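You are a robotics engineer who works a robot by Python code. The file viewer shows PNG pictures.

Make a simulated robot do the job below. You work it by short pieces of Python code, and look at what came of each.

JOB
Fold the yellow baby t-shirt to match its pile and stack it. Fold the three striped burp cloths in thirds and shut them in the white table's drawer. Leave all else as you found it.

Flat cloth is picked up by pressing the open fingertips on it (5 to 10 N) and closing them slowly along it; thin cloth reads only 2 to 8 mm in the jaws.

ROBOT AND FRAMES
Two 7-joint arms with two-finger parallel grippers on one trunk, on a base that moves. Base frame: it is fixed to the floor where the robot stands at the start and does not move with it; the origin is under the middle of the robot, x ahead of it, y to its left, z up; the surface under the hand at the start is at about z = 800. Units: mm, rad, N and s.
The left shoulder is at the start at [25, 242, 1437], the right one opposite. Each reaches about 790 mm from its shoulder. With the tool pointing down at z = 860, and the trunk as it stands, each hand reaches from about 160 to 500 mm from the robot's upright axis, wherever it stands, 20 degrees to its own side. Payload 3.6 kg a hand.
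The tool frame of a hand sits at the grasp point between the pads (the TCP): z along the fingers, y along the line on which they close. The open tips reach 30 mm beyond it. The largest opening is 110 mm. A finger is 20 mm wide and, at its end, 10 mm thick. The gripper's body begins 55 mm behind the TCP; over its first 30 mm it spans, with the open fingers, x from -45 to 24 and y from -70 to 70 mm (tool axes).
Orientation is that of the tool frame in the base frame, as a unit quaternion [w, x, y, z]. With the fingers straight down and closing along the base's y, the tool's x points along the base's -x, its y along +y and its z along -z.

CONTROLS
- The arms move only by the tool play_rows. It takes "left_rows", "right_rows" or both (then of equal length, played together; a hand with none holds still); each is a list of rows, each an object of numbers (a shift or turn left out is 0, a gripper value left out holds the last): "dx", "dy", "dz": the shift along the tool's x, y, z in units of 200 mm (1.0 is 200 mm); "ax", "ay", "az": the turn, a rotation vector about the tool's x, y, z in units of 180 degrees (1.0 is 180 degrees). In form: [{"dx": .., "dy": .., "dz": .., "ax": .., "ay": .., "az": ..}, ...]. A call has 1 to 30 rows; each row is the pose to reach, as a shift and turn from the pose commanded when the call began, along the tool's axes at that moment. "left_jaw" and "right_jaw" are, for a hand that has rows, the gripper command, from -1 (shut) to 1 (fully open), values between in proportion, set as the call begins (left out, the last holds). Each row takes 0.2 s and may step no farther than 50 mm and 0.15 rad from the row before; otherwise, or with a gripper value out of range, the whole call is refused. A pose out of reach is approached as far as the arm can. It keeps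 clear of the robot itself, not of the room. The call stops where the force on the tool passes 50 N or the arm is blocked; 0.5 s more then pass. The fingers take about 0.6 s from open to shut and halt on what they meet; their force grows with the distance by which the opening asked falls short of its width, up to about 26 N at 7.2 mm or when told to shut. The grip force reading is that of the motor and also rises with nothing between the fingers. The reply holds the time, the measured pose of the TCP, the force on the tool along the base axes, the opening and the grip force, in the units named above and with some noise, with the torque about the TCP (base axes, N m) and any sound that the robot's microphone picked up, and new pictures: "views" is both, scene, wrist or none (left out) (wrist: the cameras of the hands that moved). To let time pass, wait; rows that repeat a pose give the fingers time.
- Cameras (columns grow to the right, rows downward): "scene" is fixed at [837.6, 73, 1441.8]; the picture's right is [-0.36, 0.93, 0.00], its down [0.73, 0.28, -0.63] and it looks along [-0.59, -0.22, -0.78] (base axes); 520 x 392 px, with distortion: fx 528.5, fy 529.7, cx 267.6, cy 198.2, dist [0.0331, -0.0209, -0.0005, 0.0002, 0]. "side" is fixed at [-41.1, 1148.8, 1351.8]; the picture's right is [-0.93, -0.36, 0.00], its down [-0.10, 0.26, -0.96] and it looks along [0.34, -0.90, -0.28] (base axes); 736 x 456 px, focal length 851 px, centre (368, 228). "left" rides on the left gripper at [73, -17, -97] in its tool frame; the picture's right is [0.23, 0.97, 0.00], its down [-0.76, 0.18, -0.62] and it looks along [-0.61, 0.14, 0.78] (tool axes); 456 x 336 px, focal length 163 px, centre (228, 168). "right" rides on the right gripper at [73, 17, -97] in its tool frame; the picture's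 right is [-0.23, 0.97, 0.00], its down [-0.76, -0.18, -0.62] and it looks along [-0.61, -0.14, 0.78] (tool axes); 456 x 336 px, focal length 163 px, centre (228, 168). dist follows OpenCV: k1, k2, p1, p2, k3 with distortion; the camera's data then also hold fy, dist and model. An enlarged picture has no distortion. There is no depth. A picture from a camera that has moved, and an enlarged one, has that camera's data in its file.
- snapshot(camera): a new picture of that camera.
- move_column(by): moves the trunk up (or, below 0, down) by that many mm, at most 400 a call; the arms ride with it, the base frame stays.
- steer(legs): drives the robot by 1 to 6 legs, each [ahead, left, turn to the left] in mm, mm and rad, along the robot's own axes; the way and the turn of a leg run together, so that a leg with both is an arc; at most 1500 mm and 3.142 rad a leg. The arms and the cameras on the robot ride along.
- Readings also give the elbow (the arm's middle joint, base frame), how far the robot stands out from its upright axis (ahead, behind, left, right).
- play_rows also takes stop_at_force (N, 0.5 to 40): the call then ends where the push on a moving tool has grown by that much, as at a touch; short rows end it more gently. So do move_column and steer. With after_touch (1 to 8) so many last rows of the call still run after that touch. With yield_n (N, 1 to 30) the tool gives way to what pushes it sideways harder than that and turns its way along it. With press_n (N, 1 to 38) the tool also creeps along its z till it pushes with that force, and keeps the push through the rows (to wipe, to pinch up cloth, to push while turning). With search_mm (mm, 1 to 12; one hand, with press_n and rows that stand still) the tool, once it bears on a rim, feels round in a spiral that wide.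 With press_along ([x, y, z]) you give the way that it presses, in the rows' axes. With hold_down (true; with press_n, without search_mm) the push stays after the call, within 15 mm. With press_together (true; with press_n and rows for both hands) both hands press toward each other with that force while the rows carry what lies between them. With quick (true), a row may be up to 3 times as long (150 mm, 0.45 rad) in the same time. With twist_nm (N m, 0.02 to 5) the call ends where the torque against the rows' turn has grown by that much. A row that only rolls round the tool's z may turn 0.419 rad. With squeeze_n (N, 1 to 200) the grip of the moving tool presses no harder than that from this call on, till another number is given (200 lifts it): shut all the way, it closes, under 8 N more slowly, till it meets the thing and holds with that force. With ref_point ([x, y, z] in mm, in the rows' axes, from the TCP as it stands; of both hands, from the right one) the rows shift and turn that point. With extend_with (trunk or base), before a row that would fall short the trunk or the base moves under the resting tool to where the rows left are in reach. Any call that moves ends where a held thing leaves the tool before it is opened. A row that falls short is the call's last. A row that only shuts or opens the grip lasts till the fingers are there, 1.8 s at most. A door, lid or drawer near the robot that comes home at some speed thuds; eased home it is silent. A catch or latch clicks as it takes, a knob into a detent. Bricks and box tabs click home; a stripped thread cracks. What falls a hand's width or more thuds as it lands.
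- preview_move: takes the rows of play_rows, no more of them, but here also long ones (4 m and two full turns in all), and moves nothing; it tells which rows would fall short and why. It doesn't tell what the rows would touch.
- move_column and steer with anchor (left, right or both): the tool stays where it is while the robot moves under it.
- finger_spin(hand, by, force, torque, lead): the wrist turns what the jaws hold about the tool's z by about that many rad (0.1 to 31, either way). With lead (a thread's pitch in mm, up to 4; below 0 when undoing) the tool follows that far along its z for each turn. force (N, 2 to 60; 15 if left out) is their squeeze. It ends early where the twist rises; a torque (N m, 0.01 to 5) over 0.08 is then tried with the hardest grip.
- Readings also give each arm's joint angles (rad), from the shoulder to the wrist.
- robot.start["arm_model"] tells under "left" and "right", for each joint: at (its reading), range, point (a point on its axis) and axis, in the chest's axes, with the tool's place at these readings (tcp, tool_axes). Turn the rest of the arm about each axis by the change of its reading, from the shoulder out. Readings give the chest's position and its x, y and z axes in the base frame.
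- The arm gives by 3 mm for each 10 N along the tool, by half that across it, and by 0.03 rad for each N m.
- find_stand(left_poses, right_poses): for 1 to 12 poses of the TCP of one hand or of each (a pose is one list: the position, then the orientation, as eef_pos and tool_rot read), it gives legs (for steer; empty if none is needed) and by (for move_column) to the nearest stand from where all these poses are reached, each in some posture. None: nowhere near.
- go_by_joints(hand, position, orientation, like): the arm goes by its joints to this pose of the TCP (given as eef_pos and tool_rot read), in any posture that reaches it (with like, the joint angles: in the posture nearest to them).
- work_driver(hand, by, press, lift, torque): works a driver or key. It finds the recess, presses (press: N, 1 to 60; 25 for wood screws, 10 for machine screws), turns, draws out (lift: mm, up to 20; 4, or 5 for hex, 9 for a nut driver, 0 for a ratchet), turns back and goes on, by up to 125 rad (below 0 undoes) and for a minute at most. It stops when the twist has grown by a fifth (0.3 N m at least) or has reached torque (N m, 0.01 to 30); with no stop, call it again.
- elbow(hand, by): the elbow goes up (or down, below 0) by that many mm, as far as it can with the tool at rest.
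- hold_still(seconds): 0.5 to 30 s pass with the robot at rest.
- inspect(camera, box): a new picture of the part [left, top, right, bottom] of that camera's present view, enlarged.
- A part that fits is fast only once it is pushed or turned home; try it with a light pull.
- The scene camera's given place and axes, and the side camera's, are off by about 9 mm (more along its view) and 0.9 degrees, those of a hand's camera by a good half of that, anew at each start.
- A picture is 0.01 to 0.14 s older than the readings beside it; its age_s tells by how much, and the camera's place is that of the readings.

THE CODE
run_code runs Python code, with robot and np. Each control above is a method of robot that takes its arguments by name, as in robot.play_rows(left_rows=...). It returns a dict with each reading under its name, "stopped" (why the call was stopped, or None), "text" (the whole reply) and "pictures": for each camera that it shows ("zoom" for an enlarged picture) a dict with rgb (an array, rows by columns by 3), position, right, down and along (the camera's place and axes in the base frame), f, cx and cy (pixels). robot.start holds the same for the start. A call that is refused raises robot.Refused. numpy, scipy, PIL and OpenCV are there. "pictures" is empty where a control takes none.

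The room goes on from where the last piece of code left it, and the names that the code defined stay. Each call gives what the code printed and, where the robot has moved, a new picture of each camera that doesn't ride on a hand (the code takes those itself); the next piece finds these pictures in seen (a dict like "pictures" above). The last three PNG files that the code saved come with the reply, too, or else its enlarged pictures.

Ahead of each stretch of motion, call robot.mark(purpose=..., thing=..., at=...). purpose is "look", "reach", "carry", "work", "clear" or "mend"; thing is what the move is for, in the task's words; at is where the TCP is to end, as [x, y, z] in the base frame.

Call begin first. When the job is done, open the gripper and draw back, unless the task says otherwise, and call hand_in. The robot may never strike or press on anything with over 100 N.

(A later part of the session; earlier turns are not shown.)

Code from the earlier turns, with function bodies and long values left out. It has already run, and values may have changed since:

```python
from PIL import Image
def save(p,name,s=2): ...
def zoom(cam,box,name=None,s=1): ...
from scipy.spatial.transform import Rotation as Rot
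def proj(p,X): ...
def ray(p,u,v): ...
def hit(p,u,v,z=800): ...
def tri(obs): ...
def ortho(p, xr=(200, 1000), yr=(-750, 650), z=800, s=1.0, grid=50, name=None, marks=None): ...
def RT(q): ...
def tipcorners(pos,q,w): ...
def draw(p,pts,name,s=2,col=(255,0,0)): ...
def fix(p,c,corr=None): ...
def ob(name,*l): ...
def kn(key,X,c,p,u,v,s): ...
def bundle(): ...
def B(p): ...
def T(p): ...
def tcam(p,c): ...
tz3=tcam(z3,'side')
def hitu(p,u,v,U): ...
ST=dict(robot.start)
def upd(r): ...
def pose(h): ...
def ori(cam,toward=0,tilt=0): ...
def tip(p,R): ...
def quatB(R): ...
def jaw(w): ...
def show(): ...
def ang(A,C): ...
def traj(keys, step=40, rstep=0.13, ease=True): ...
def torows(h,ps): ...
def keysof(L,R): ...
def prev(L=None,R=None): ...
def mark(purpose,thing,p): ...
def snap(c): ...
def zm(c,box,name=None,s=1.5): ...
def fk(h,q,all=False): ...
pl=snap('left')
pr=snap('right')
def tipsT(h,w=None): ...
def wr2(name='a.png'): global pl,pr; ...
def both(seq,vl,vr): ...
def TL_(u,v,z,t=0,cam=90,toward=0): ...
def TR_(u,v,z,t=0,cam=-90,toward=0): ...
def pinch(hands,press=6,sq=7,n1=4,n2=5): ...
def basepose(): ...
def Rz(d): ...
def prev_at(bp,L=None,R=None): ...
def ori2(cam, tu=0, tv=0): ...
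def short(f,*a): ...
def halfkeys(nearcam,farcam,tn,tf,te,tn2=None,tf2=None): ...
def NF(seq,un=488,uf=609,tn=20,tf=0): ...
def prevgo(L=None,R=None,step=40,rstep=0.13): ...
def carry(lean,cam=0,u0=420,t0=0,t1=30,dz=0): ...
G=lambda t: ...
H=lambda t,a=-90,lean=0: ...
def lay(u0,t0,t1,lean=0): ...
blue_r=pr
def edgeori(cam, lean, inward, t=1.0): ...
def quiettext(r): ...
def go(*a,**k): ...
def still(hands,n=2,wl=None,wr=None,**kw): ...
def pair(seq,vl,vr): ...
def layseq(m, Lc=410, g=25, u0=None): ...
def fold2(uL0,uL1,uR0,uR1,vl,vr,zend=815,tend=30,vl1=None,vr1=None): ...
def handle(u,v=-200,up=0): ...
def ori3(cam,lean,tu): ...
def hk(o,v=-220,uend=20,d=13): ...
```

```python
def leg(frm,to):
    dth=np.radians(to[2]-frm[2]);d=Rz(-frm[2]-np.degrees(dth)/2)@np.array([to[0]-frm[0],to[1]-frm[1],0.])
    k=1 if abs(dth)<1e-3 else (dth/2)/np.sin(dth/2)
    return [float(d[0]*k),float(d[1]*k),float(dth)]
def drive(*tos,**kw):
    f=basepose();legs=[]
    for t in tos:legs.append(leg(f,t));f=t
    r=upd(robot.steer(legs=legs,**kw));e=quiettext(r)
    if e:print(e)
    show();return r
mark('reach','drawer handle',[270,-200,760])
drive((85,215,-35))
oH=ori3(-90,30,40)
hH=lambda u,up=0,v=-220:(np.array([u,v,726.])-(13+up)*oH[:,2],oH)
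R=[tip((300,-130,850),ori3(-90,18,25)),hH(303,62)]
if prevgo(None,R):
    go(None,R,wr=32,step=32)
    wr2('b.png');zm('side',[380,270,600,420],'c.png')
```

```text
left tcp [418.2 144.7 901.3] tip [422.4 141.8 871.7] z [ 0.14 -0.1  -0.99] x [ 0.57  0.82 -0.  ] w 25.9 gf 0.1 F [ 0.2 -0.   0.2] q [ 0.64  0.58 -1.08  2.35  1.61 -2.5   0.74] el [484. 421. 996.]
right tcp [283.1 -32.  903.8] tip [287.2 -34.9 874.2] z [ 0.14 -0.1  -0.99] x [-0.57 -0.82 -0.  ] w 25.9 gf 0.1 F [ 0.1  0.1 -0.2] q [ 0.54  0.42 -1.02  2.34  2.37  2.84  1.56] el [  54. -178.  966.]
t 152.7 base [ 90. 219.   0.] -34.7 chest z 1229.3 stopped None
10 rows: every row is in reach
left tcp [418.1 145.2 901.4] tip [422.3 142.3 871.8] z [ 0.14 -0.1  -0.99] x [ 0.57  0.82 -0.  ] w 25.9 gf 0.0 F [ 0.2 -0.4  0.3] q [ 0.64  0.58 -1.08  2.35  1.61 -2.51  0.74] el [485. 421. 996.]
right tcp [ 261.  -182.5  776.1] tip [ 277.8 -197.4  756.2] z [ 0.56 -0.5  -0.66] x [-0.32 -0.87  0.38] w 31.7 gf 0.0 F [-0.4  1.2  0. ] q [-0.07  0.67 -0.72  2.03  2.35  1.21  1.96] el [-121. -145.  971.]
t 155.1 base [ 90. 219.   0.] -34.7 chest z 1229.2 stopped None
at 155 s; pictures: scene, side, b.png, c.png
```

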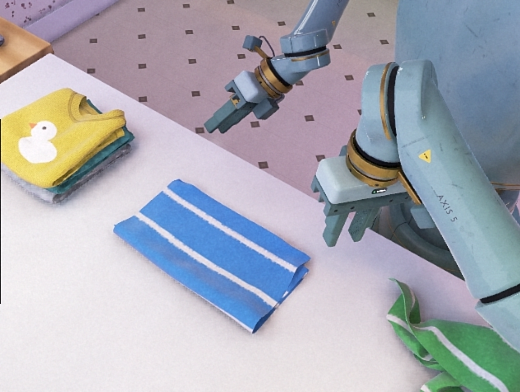

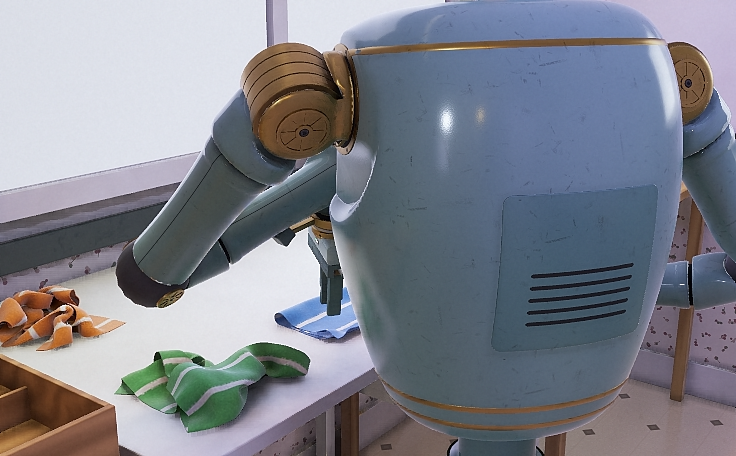

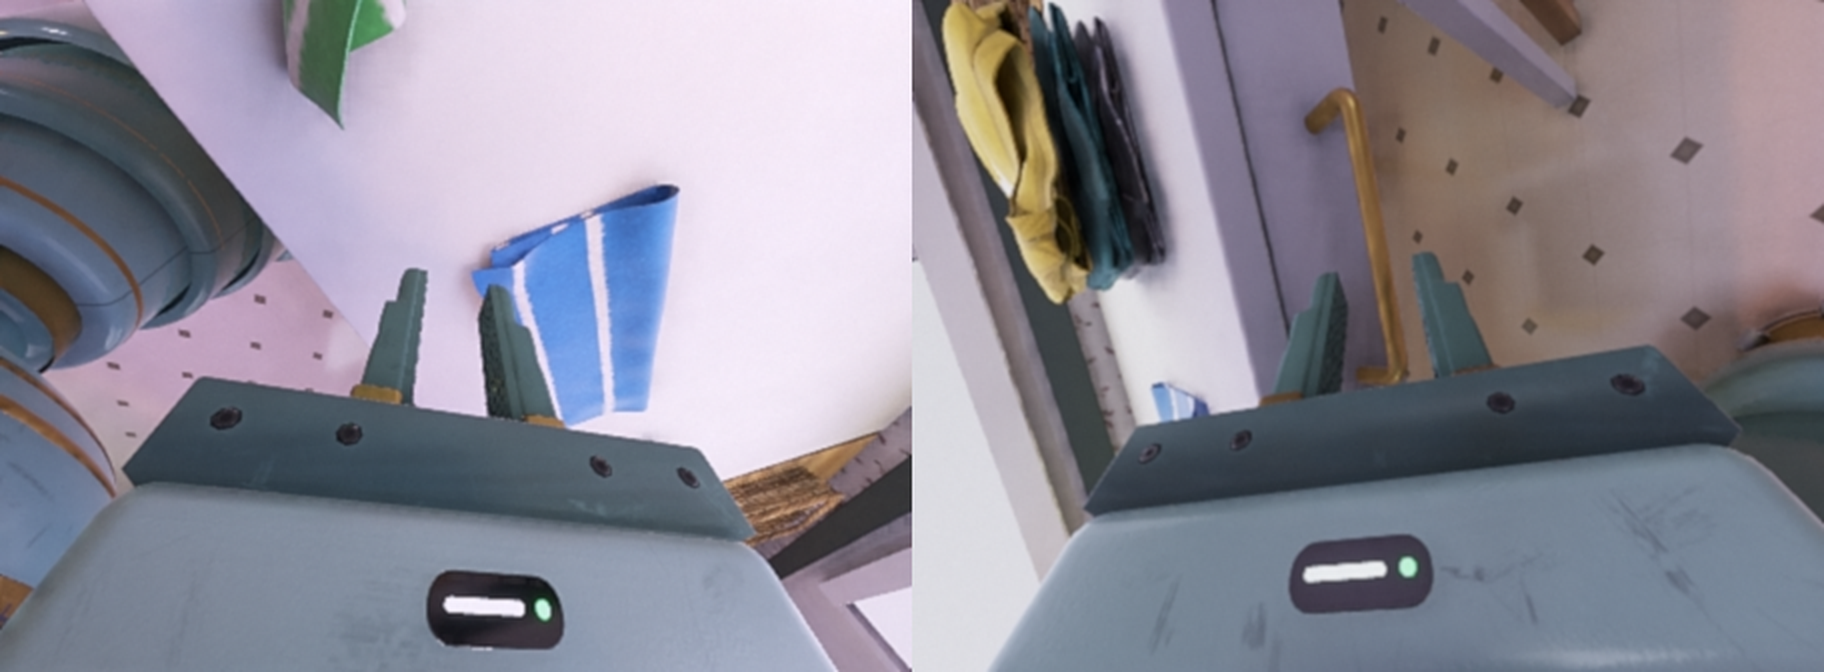

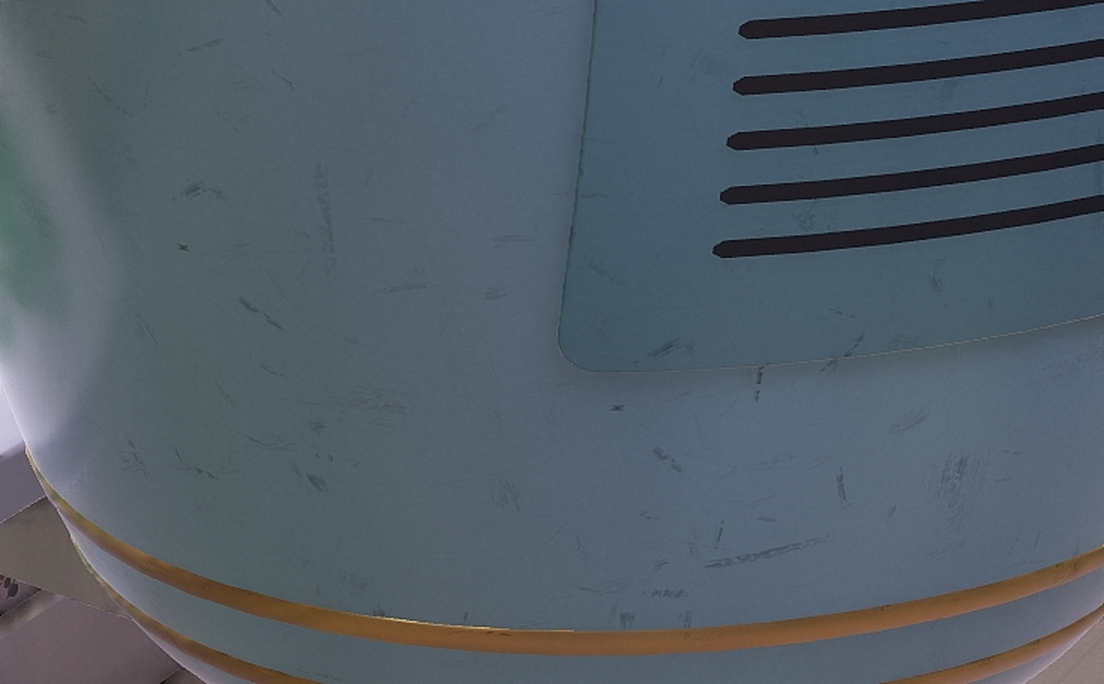

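```python
print(tri([(pr,(1346-912)/2,101/2),(tz3,697/1.5,272/1.5),(blue_r,812/3,237/3)]),tri([(pr,(1399-912)/2,374/2),(tz3,574/1.5,355/1.5),(blue_r,820/3,413/3)]))
print('foot',tri([(pr,(1312-912)/2,125/2),(tz3,648/1.5,259/1.5)]))
print(proj(pr,np.array([[303,-220,726.],[303,-260,726],[303,-180,726]]))*2+[912,0])
```

```text
(array([ 304.19, -295.38,  727.22]), [1.0580445362107322, 1.3174647964087844, 1.6333084516206193]) (array([ 305.35, -145.72,  726.1 ]), [1.7382278266594464, 0.5892325626077528, 1.899245790900189])
foot (array([ 341.11, -301.57,  723.83]), [0.41402350128270293, 0.41402350128278625])
[[1378.07  243.91]
 [1364.14  169.43]
 [1391.21  314.13]]
at 155 s; pictures: none, as the robot has not moved
```

```python
mark('reach','drawer handle',[296,-213,735])
go(None,[hH(303.5,25),hH(303.5,1)],wr=27,step=[18,10],quiet=True)
print(T(ST['right_wrist_force']))
mark('work','drawer',[10,-213,735])
still(['right'],n=2,wr=0,squeeze_n=200);show();wr2('b.png')
```

```text
[-0.39  1.03 -0.1 ]
left tcp [418.2 145.2 901.3] tip [422.5 142.2 871.7] z [ 0.14 -0.1  -0.99] x [ 0.57  0.82 -0.  ] w 25.9 gf 0.2 F [0.3 0.1 0.1] q [ 0.64  0.58 -1.08  2.35  1.61 -2.51  0.74] el [484. 421. 996.]
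right tcp [ 296.  -213.   735.8] tip [ 312.7 -228.1  715.9] z [ 0.56 -0.5  -0.66] x [-0.32 -0.87  0.38] w 11.9 gf 25.7 F [0.6 0.6 0.4] q [ 0.04  0.58 -0.72  1.78  2.43  1.05  2.  ] el [ -83. -143.  955.]
t 157.5 base [ 90. 219.   0.] -34.7 chest z 1229.2 stopped None
at 158 s; pictures: scene, side, b.png
```

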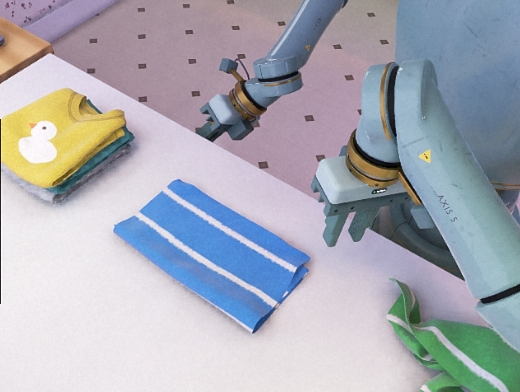

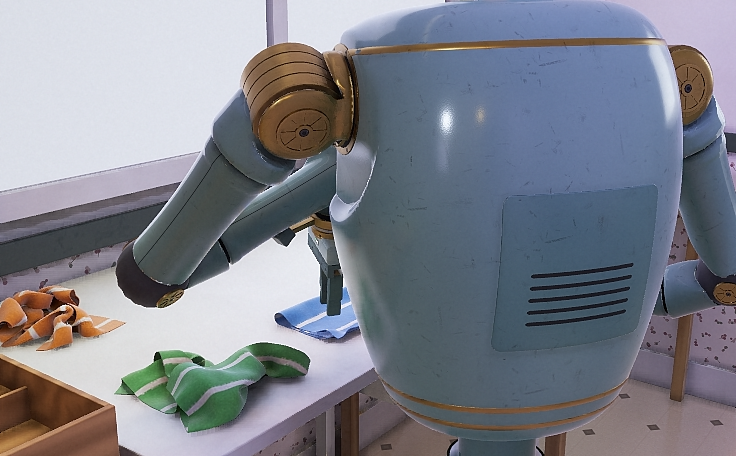

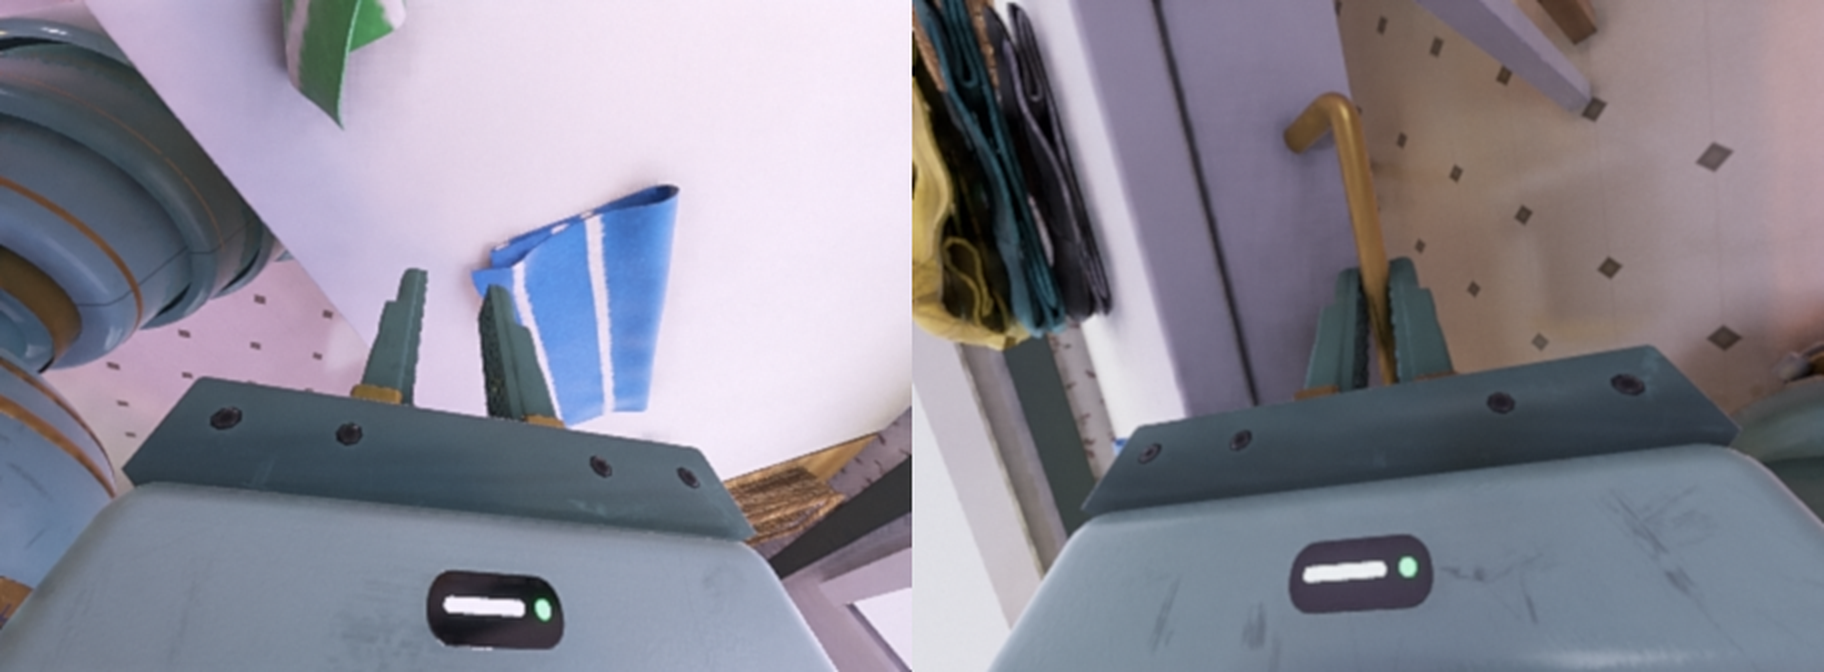

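```python
p0,_=pose('right')
r=go(None,[(p0+[-24,0,0],oH)],step=8,stop_at_force=38)
if not r['stopped']:
    r=go(None,[(p0+[-160,0,0],oH)],step=18)
wr2('b.png');zm('scene',[130,40,400,260],'c.png',2);
```

```text
left tcp [418.7 145.3 901. ] tip [422.9 142.4 871.4] z [ 0.14 -0.1  -0.99] x [ 0.57  0.82 -0.  ] w 25.9 gf 0.0 F [ 0.2 -0.1  0.3] q [ 0.64  0.58 -1.08  2.35  1.61 -2.51  0.74] el [484. 421. 996.]
right tcp [ 275.3 -212.8  735.8] tip [ 292.2 -227.8  716. ] z [ 0.56 -0.5  -0.66] x [-0.32 -0.87  0.38] w 11.9 gf 26.2 F [ 8.5  2.2 -0.3] q [-0.02  0.62 -0.7   1.82  2.41  1.02  2.05] el [-102. -143.  962.]
t 158.9 base [ 90. 219.   0.] -34.7 chest z 1229.1 stopped None
left tcp [418.7 145.1 901. ] tip [422.9 142.2 871.4] z [ 0.14 -0.1  -0.99] x [0.57 0.82 0.  ] w 25.9 gf 0.1 F [0.2 0.1 0.3] q [ 0.64  0.58 -1.08  2.35  1.61 -2.51  0.74] el [484. 421. 996.]
right tcp [ 136.3 -212.6  735.7] tip [ 153.1 -227.5  715.8] z [ 0.56 -0.5  -0.66] x [-0.32 -0.87  0.38] w 11.9 gf 26.2 F [ 7.9  2.  -1.6] q [-0.44  0.87 -0.55  1.97  2.19  0.87  2.44] el [-202. -150. 1033.]
t 161.0 base [ 90. 219.   0.] -34.7 chest z 1229.1 stopped None
at 161 s; pictures: scene, side, b.png, c.png
```

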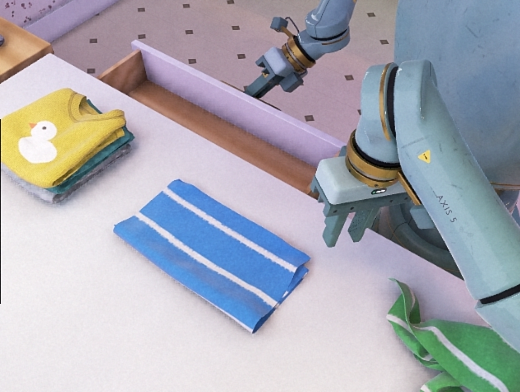

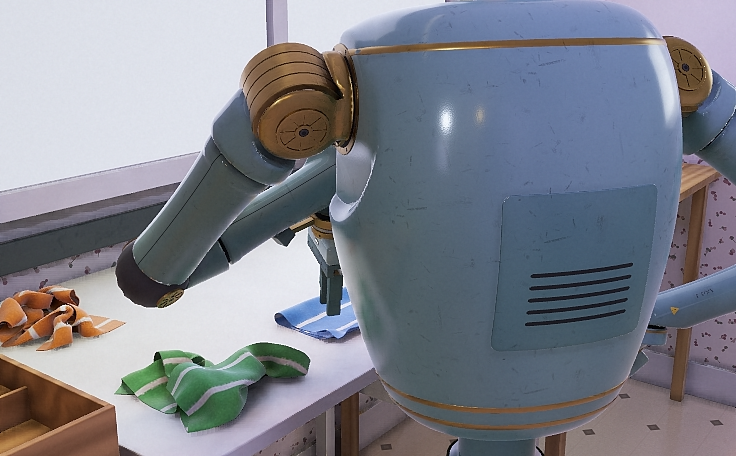

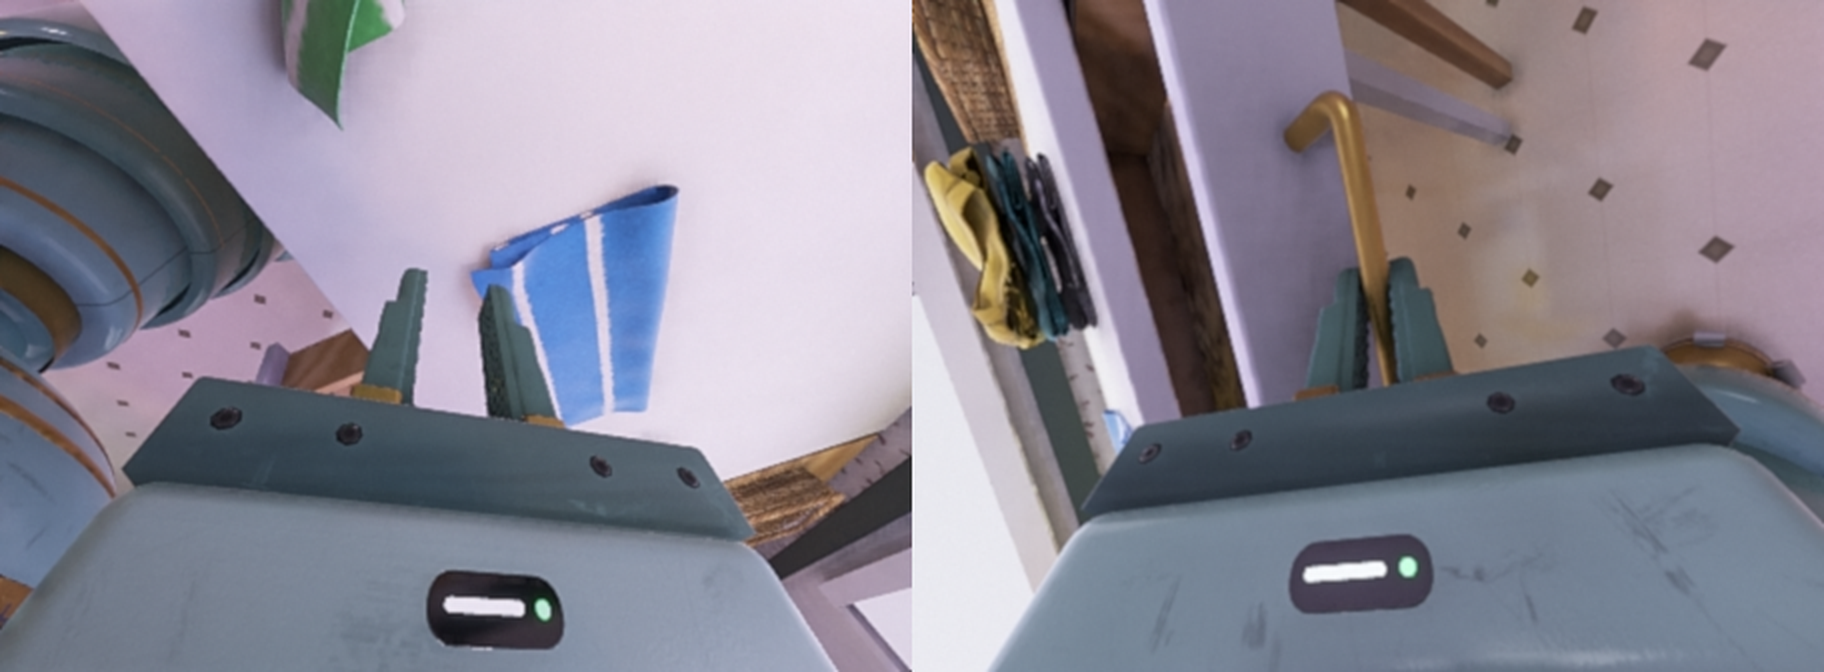

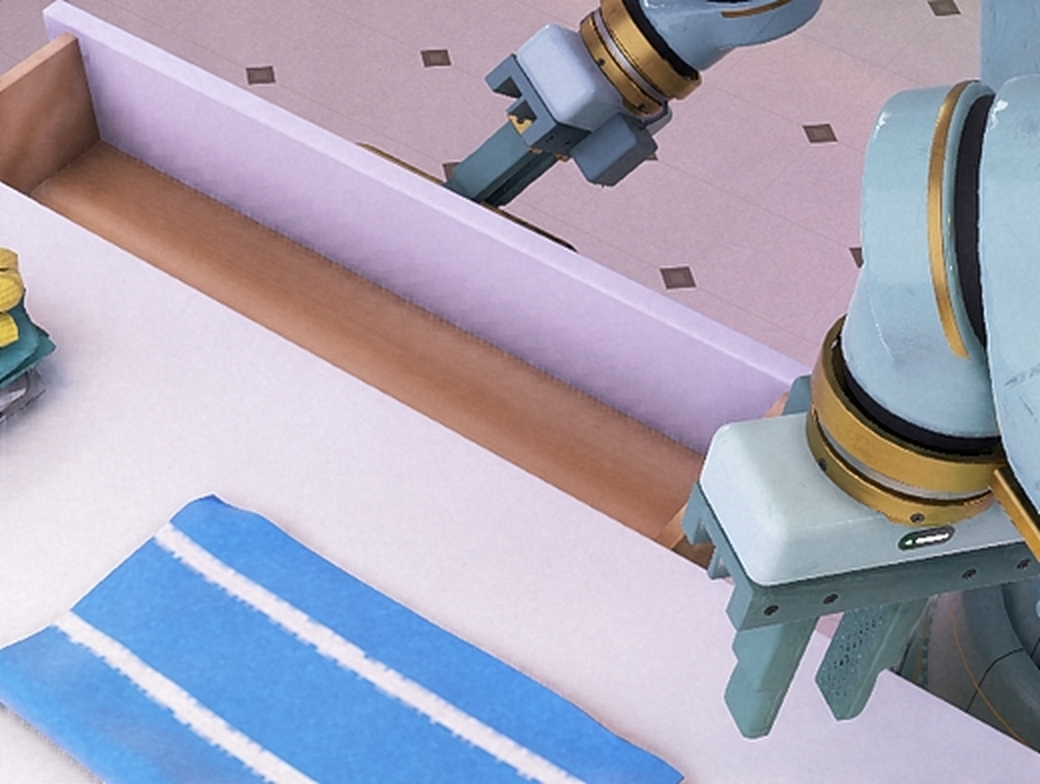

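```python
d1=zm('scene',[130,40,400,260]);d2=zm('right',[70,20,170,130],'a.png',2)
def hitv(p,u,v,V):
    d=ray(p,u,v);t=(V-p['position'][1])/d[1];return p['position']+t*d
print('front top outer',hitu(d1,58/2,1/2,181),'inner',hit(d1,46/2,13/2,769),hit(d1,790/2,392/2,769))
for U in(197,200):print('floor corner',hitu(d1,101/2,140/2,U),hitu(d1,700/2,455/2,U),'wall top',hitu(d1,78/2,39/2,U),hitu(d1,68/2,33/2,U))
print('left wall',hit(d1,655/2,537/2,762),hit(d1,673/2,548/2,762))
print('back corner',hitv(pr,(1150-912)/2,155/2,-465),hitv(pr,(1108-912)/2,150/2,-465))
```

```text
front top outer [ 181.   -489.71  767.2 ] inner [ 195.07 -484.93  769.  ] [200.67  21.5  769.  ]
floor corner [ 197.   -458.39  690.28] [197.   -25.66 688.91] wall top [ 197.   -458.73  763.37] [ 197.   -466.55  764.16]
floor corner [ 200.   -454.55  694.07] [200.   -24.04 692.71] wall top [ 200.   -454.89  766.79] [ 200.   -462.67  767.57]
left wall [308.83  16.06 762.  ] [309.38  26.25 762.  ]
back corner [ 568.52 -465.    685.76] [ 567.23 -465.    732.01]
at 161 s; pictures: a.png
```

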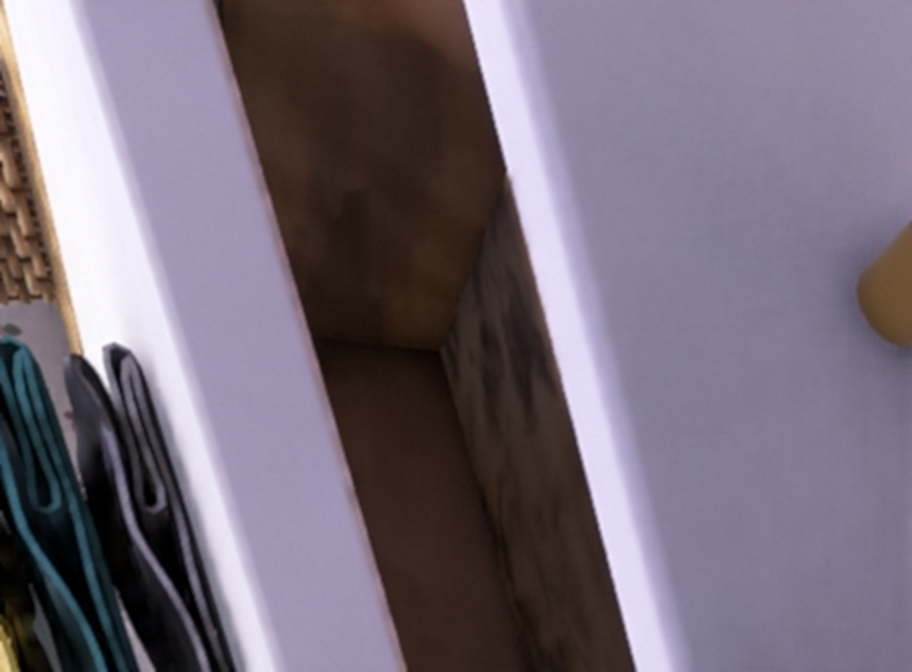

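```python
for d in(330,310,295):
    if prevgo(None,[(p0+[-d,0,0],oH)],step=18):break
r=go(None,[(p0+[-d,0,0],oH)],step=12,stop_at_force=8)
print(p0[0]-pose('right')[0][0])
wr2('b.png');zm('scene',[90,0,420,250],'c.png',2);
```

```text
11 rows: every row is in reach
STOPPED stopped in row 16 (right hand): the force on the tool changed by as much as was asked; the commanded pose now lies on the row's line, as far along as the tool got
!! right off by 10.1 0.006
left tcp [417.5 145.1 900.6] tip [421.7 142.2 871. ] z [ 0.14 -0.1  -0.99] x [0.57 0.82 0.  ] w 25.9 gf 0.1 F [0.1 0.3 0.1] q [ 0.64  0.58 -1.08  2.36  1.62 -2.51  0.75] el [485. 420. 995.]
right tcp [ -23.9 -212.8  737. ] tip [  -7.3 -227.7  717. ] z [ 0.55 -0.5  -0.67] x [-0.32 -0.87  0.38] w 11.9 gf 25.9 F [-2.3 -1.9 -1.4] q [-1.01  0.44  0.2   1.89  1.75  0.08  2.95] el [-273.   10. 1079.]
t 168.4 base [ 90. 219.   0.] -34.7 chest z 1227.8 stopped stopped in row 16 (right hand): the force on the tool changed by as much as was asked; the commanded pose now lies on the row's line, as far along as the tool got
["stopped in row 16 (right hand): the force on the tool changed by as much as was asked; the commanded pose now lies on the row's line, as far along as the tool got"]
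319.93602734730507
at 168 s; pictures: scene, side, b.png, c.png
```

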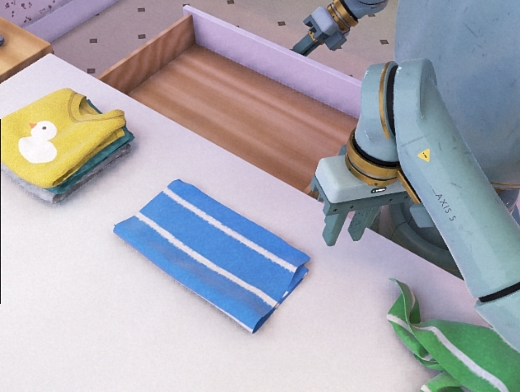

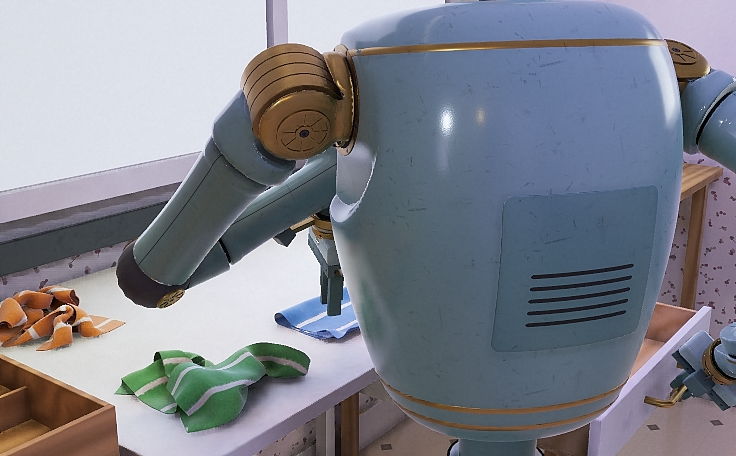

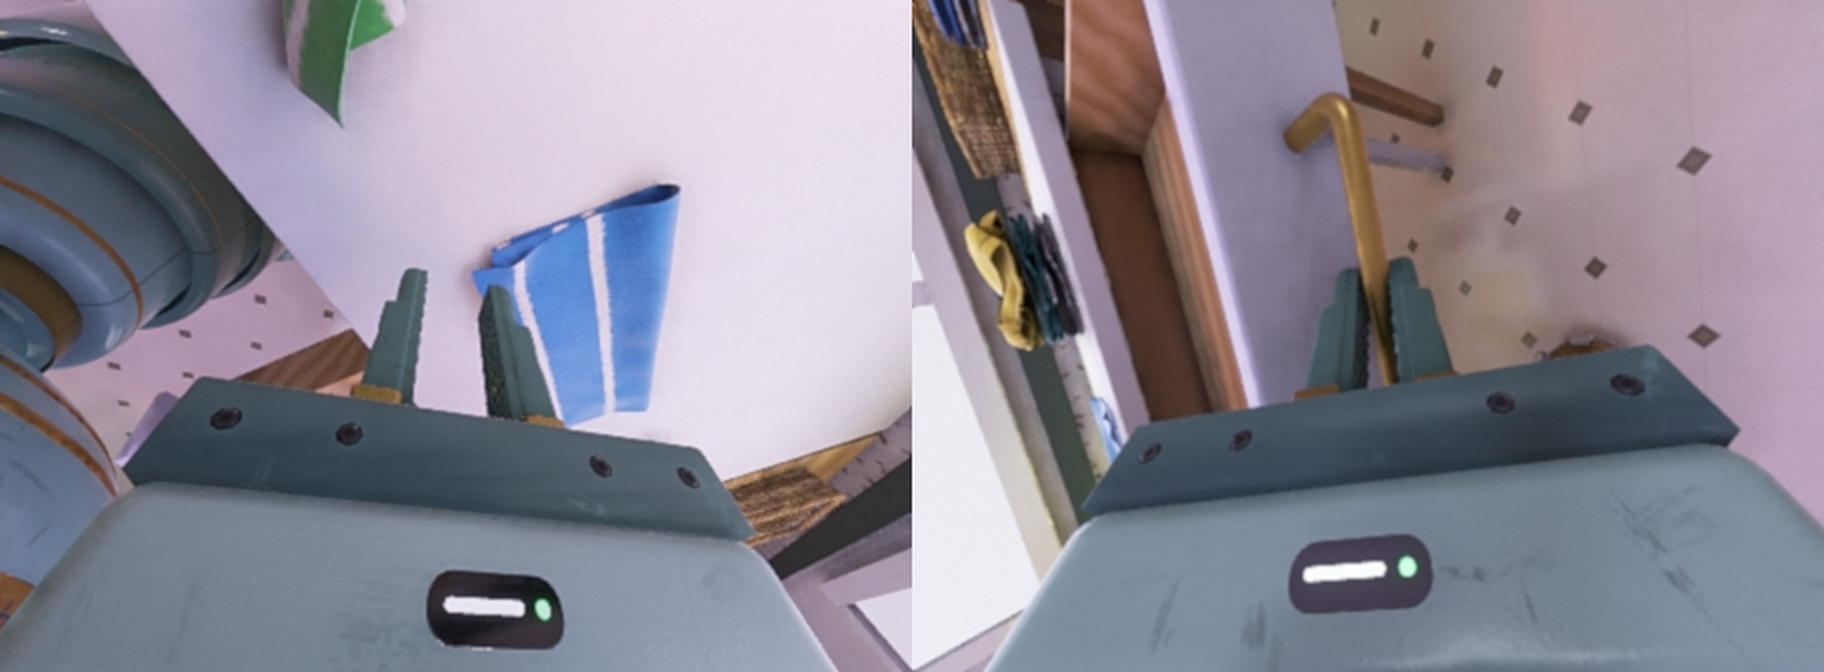

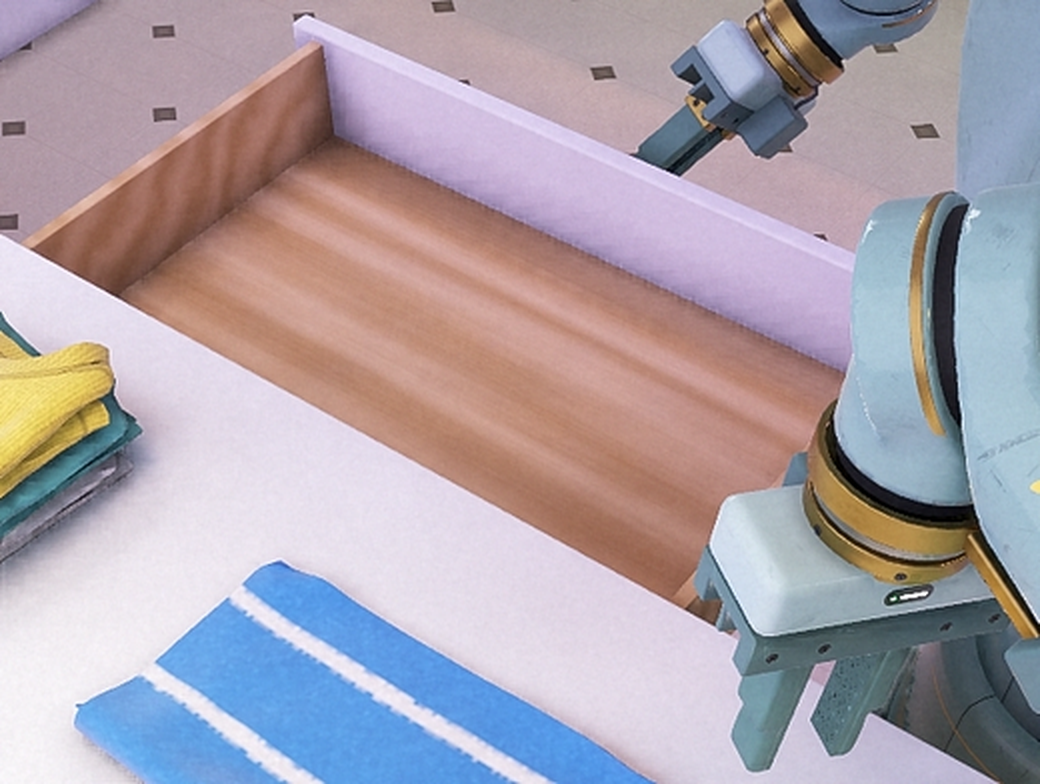

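```python
show()
print(basepose())
```

```text
left tcp [417.5 145.1 900.6] tip [421.7 142.2 871. ] z [ 0.14 -0.1  -0.99] x [0.57 0.82 0.  ] w 25.9 gf 0.1 F [0.1 0.3 0.1] q [ 0.64  0.58 -1.08  2.36  1.62 -2.51  0.75] el [485. 420. 995.]
right tcp [ -23.9 -212.8  737. ] tip [  -7.3 -227.7  717. ] z [ 0.55 -0.5  -0.67] x [-0.32 -0.87  0.38] w 11.9 gf 25.9 F [-2.3 -1.9 -1.4] q [-1.01  0.44  0.2   1.89  1.75  0.08  2.95] el [-273.   10. 1079.]
t 168.4 base [ 90. 219.   0.] -34.7 chest z 1227.8 stopped stopped in row 16 (right hand): the force on the tool changed by as much as was asked; the commanded pose now lies on the row's line, as far along as the tool got
(np.float64(90.00344774938786), np.float64(219.40526291140603), np.float64(-34.74110285346011))
at 168 s; pictures: none, as the robot has not moved
```

```python
ps=snap('scene');save(ps,'a.png',2)
pd=snap('side');save(pd,'b.png',1.5)
wr2('c.png')
```

```text
at 168 s; pictures: a.png, b.png, c.png
```

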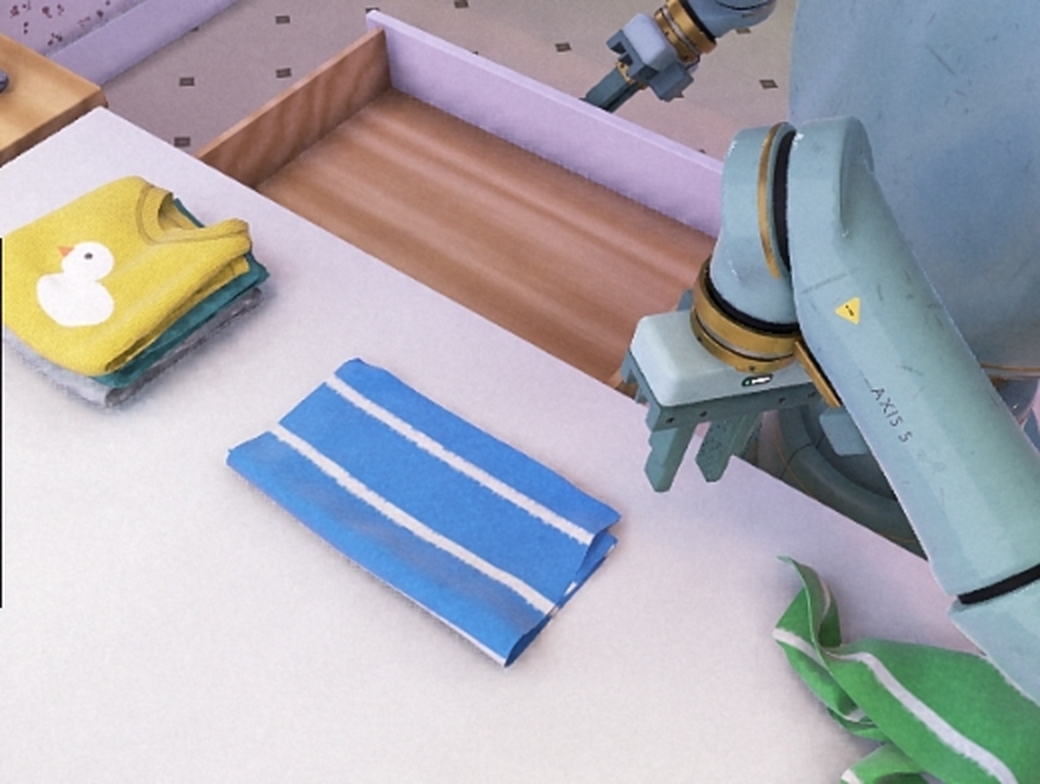

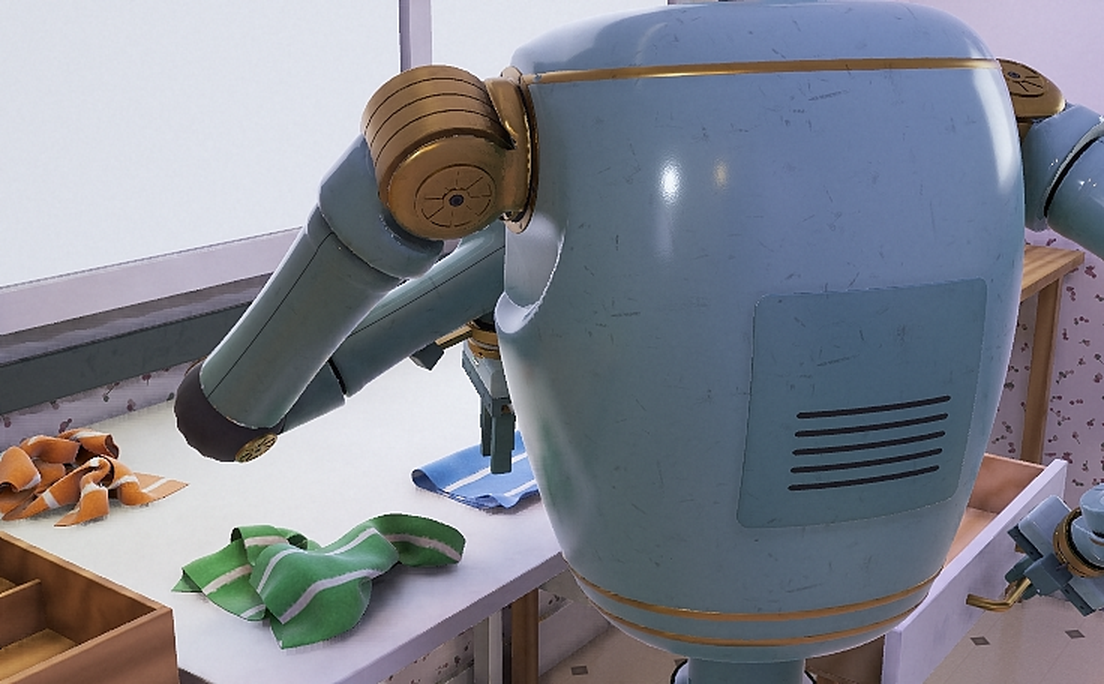

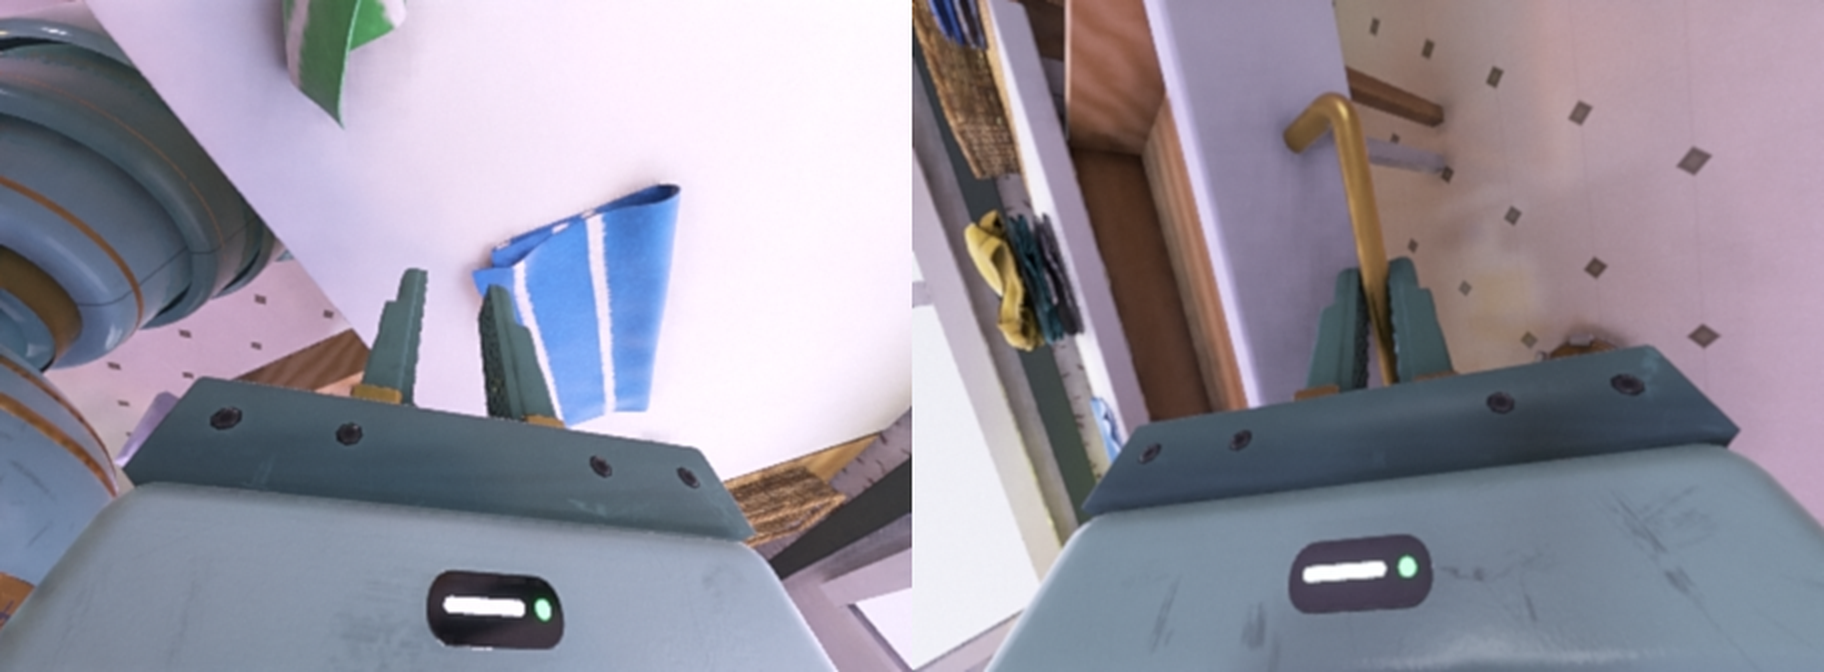

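```python
p,R=pose('right')
back=(p-42*R[:,2],R)
prevgo(R=[back])
dz=np.array([0,0,90.])
def low(k): return [(a-dz,b) for a,b in k]
pathR=[(hH(160,42)[0]+dz,oH),tip((320,-200,870),ori3(-90,18,25)),tip((440,-122,850),ori2(-90,6))]
prevgo(R=[back]+low(pathR))
prevgo(L=low([tip((445,100,860),ori2(90,6))]))
pz=zm('scene',(100,160,330,350))
ortho(pz,(380,620),(-190,160),803,3,name='a.png')
```

```text
3 rows: every row is in reach
17 rows: every row is in reach
6 rows: every row is in reach
at 168 s; pictures: scene, side, a.png
```

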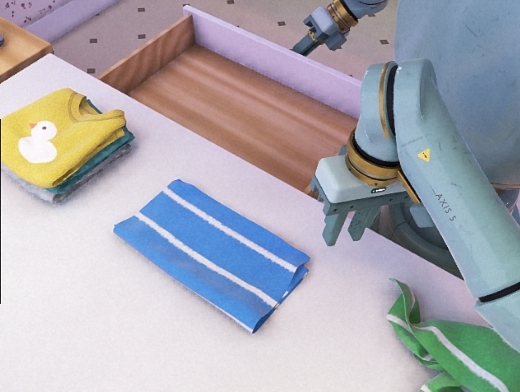

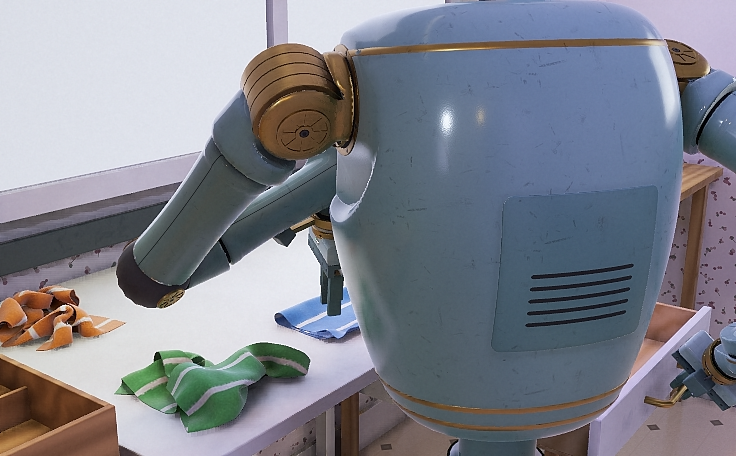

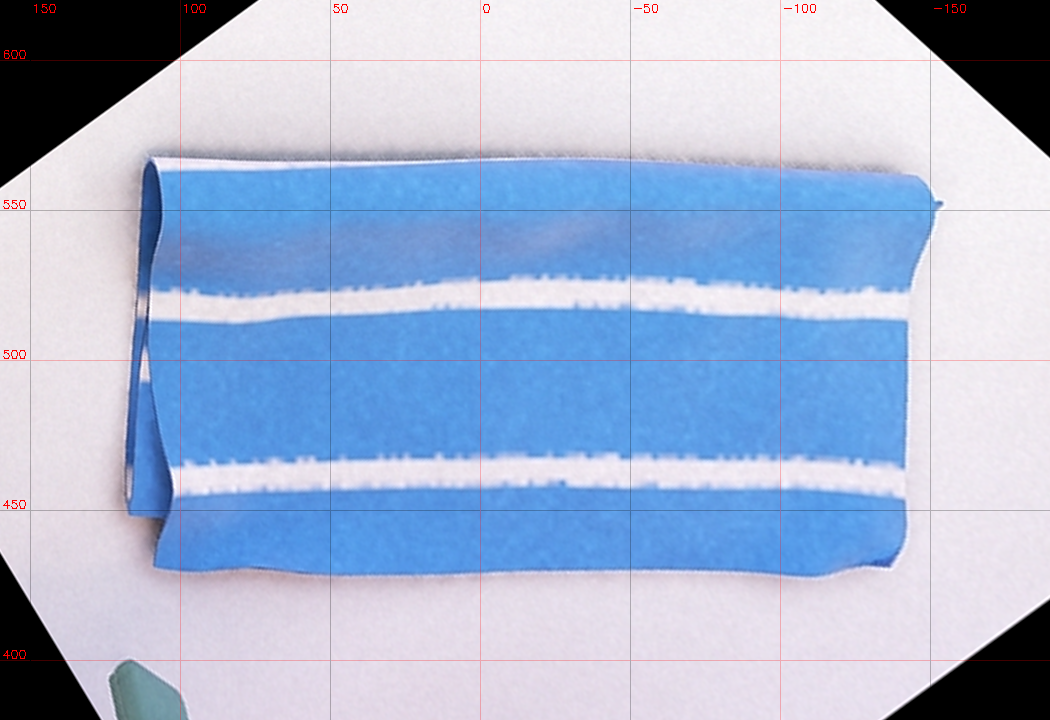

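```python
mark('clear',"the white table's drawer",back[0]+dz)
still(['right'],n=1,wr=27)
go(R=[back],step=30,quiet=True)
r=upd(robot.move_column(by=90));print(quiettext(r));show()
pathR=[(hH(160,42)[0]+dz,oH),tip((320,-195,872),ori3(-90,18,25)),tip((438,-112,845),ori2(-90,6))]
pl0=pose('left')
pathL=[tip((426,135,940),ori2(65,8)),tip((438,105,890),ori2(82,7)),tip((448,85,845),ori2(90,6))]
prevgo(L=pathL,R=pathR)
```

```text
[]
left tcp [418.  145.1 990.9] tip [422.3 142.2 961.4] z [ 0.15 -0.1  -0.98] x [0.57 0.82 0.  ] w 25.9 gf 0.1 F [ 0.2 -0.3  0.2] q [ 1.06  0.67 -1.54  2.29  1.51 -1.99  0.68] el [ 540.  411. 1179.]
right tcp [ -47.  -191.1  853.8] tip [ -30.4 -206.2  833.8] z [ 0.55 -0.5  -0.67] x [-0.32 -0.86  0.39] w 26.6 gf 0.0 F [-0.6  1.  -0.5] q [-1.16  0.42  0.24  1.99  1.92  0.08  2.78] el [-300.   34. 1193.]
t 172.4 base [ 90. 219.   0.] -34.7 chest z 1319.2 stopped None
14 rows: every row is in reach
at 172 s; pictures: scene, side
```

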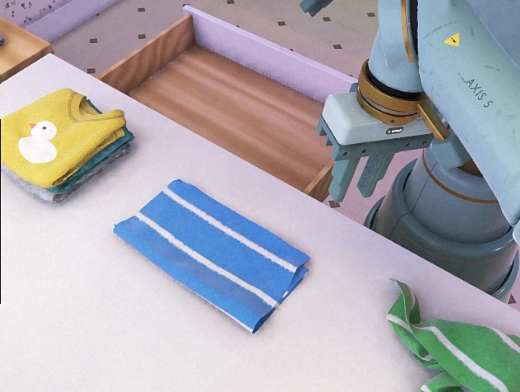

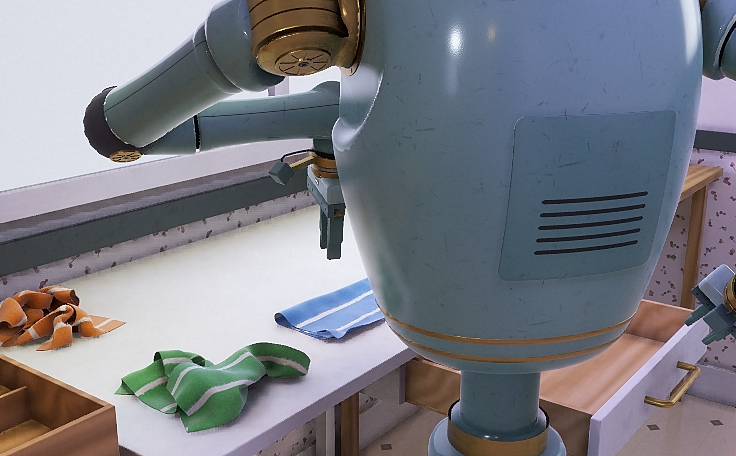

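```python
pathR=[(hH(160,42)[0]+dz,oH),tip((320,-190,872),ori3(-90,18,25)),tip((425,-122,855),ori2(-90,7)),tip((451,-114,826),ori2(-90,4))]
pathL=[tip((426,135,945),ori2(63,8)),tip((436,112,905),ori2(77,7)),tip((447,90,855),ori2(88,5)),tip((451,84,824),ori2(90,4))]
if prevgo(L=pathL,R=pathR):
    mark('reach','blue striped burp cloth',pathR[-1][0])
    go(L=pathL,R=pathR,wl=44,wr=44)
    wr2('c.png')
    a=ortho(pl,(400,520),(30,150),805,4,marks=tipsT('left'));b=ortho(pr,(400,520),(-180,-60),805,4,marks=tipsT('right'))
    Image.fromarray(np.hstack([a,b])).save('a.png')
```

```text
15 rows: every row is in reach
left tcp [448.3  84.  854.2] tip [450.3  84.  824.3] z [ 0.06  0.   -1.  ] x [0. 1. 0.] w 44.3 gf 0.1 F [0.1 0.4 0.3] q [ 0.87  0.43 -1.51  1.64  1.31 -1.68  0.82] el [ 497.  357. 1117.]
right tcp [ 449.1 -113.6  855.6] tip [ 451.1 -113.6  825.7] z [ 0.07 -0.   -1.  ] x [-0. -1.  0.] w 43.9 gf 0.0 F [-0.1 -0.  -0.4] q [ 0.55 -0.12 -0.41  1.13  2.64  1.89  0.78] el [ 153.  -57. 1059.]
t 176.5 base [ 90. 219.   0.] -34.7 chest z 1319.4 stopped None
at 176 s; pictures: scene, side, c.png, a.png
```

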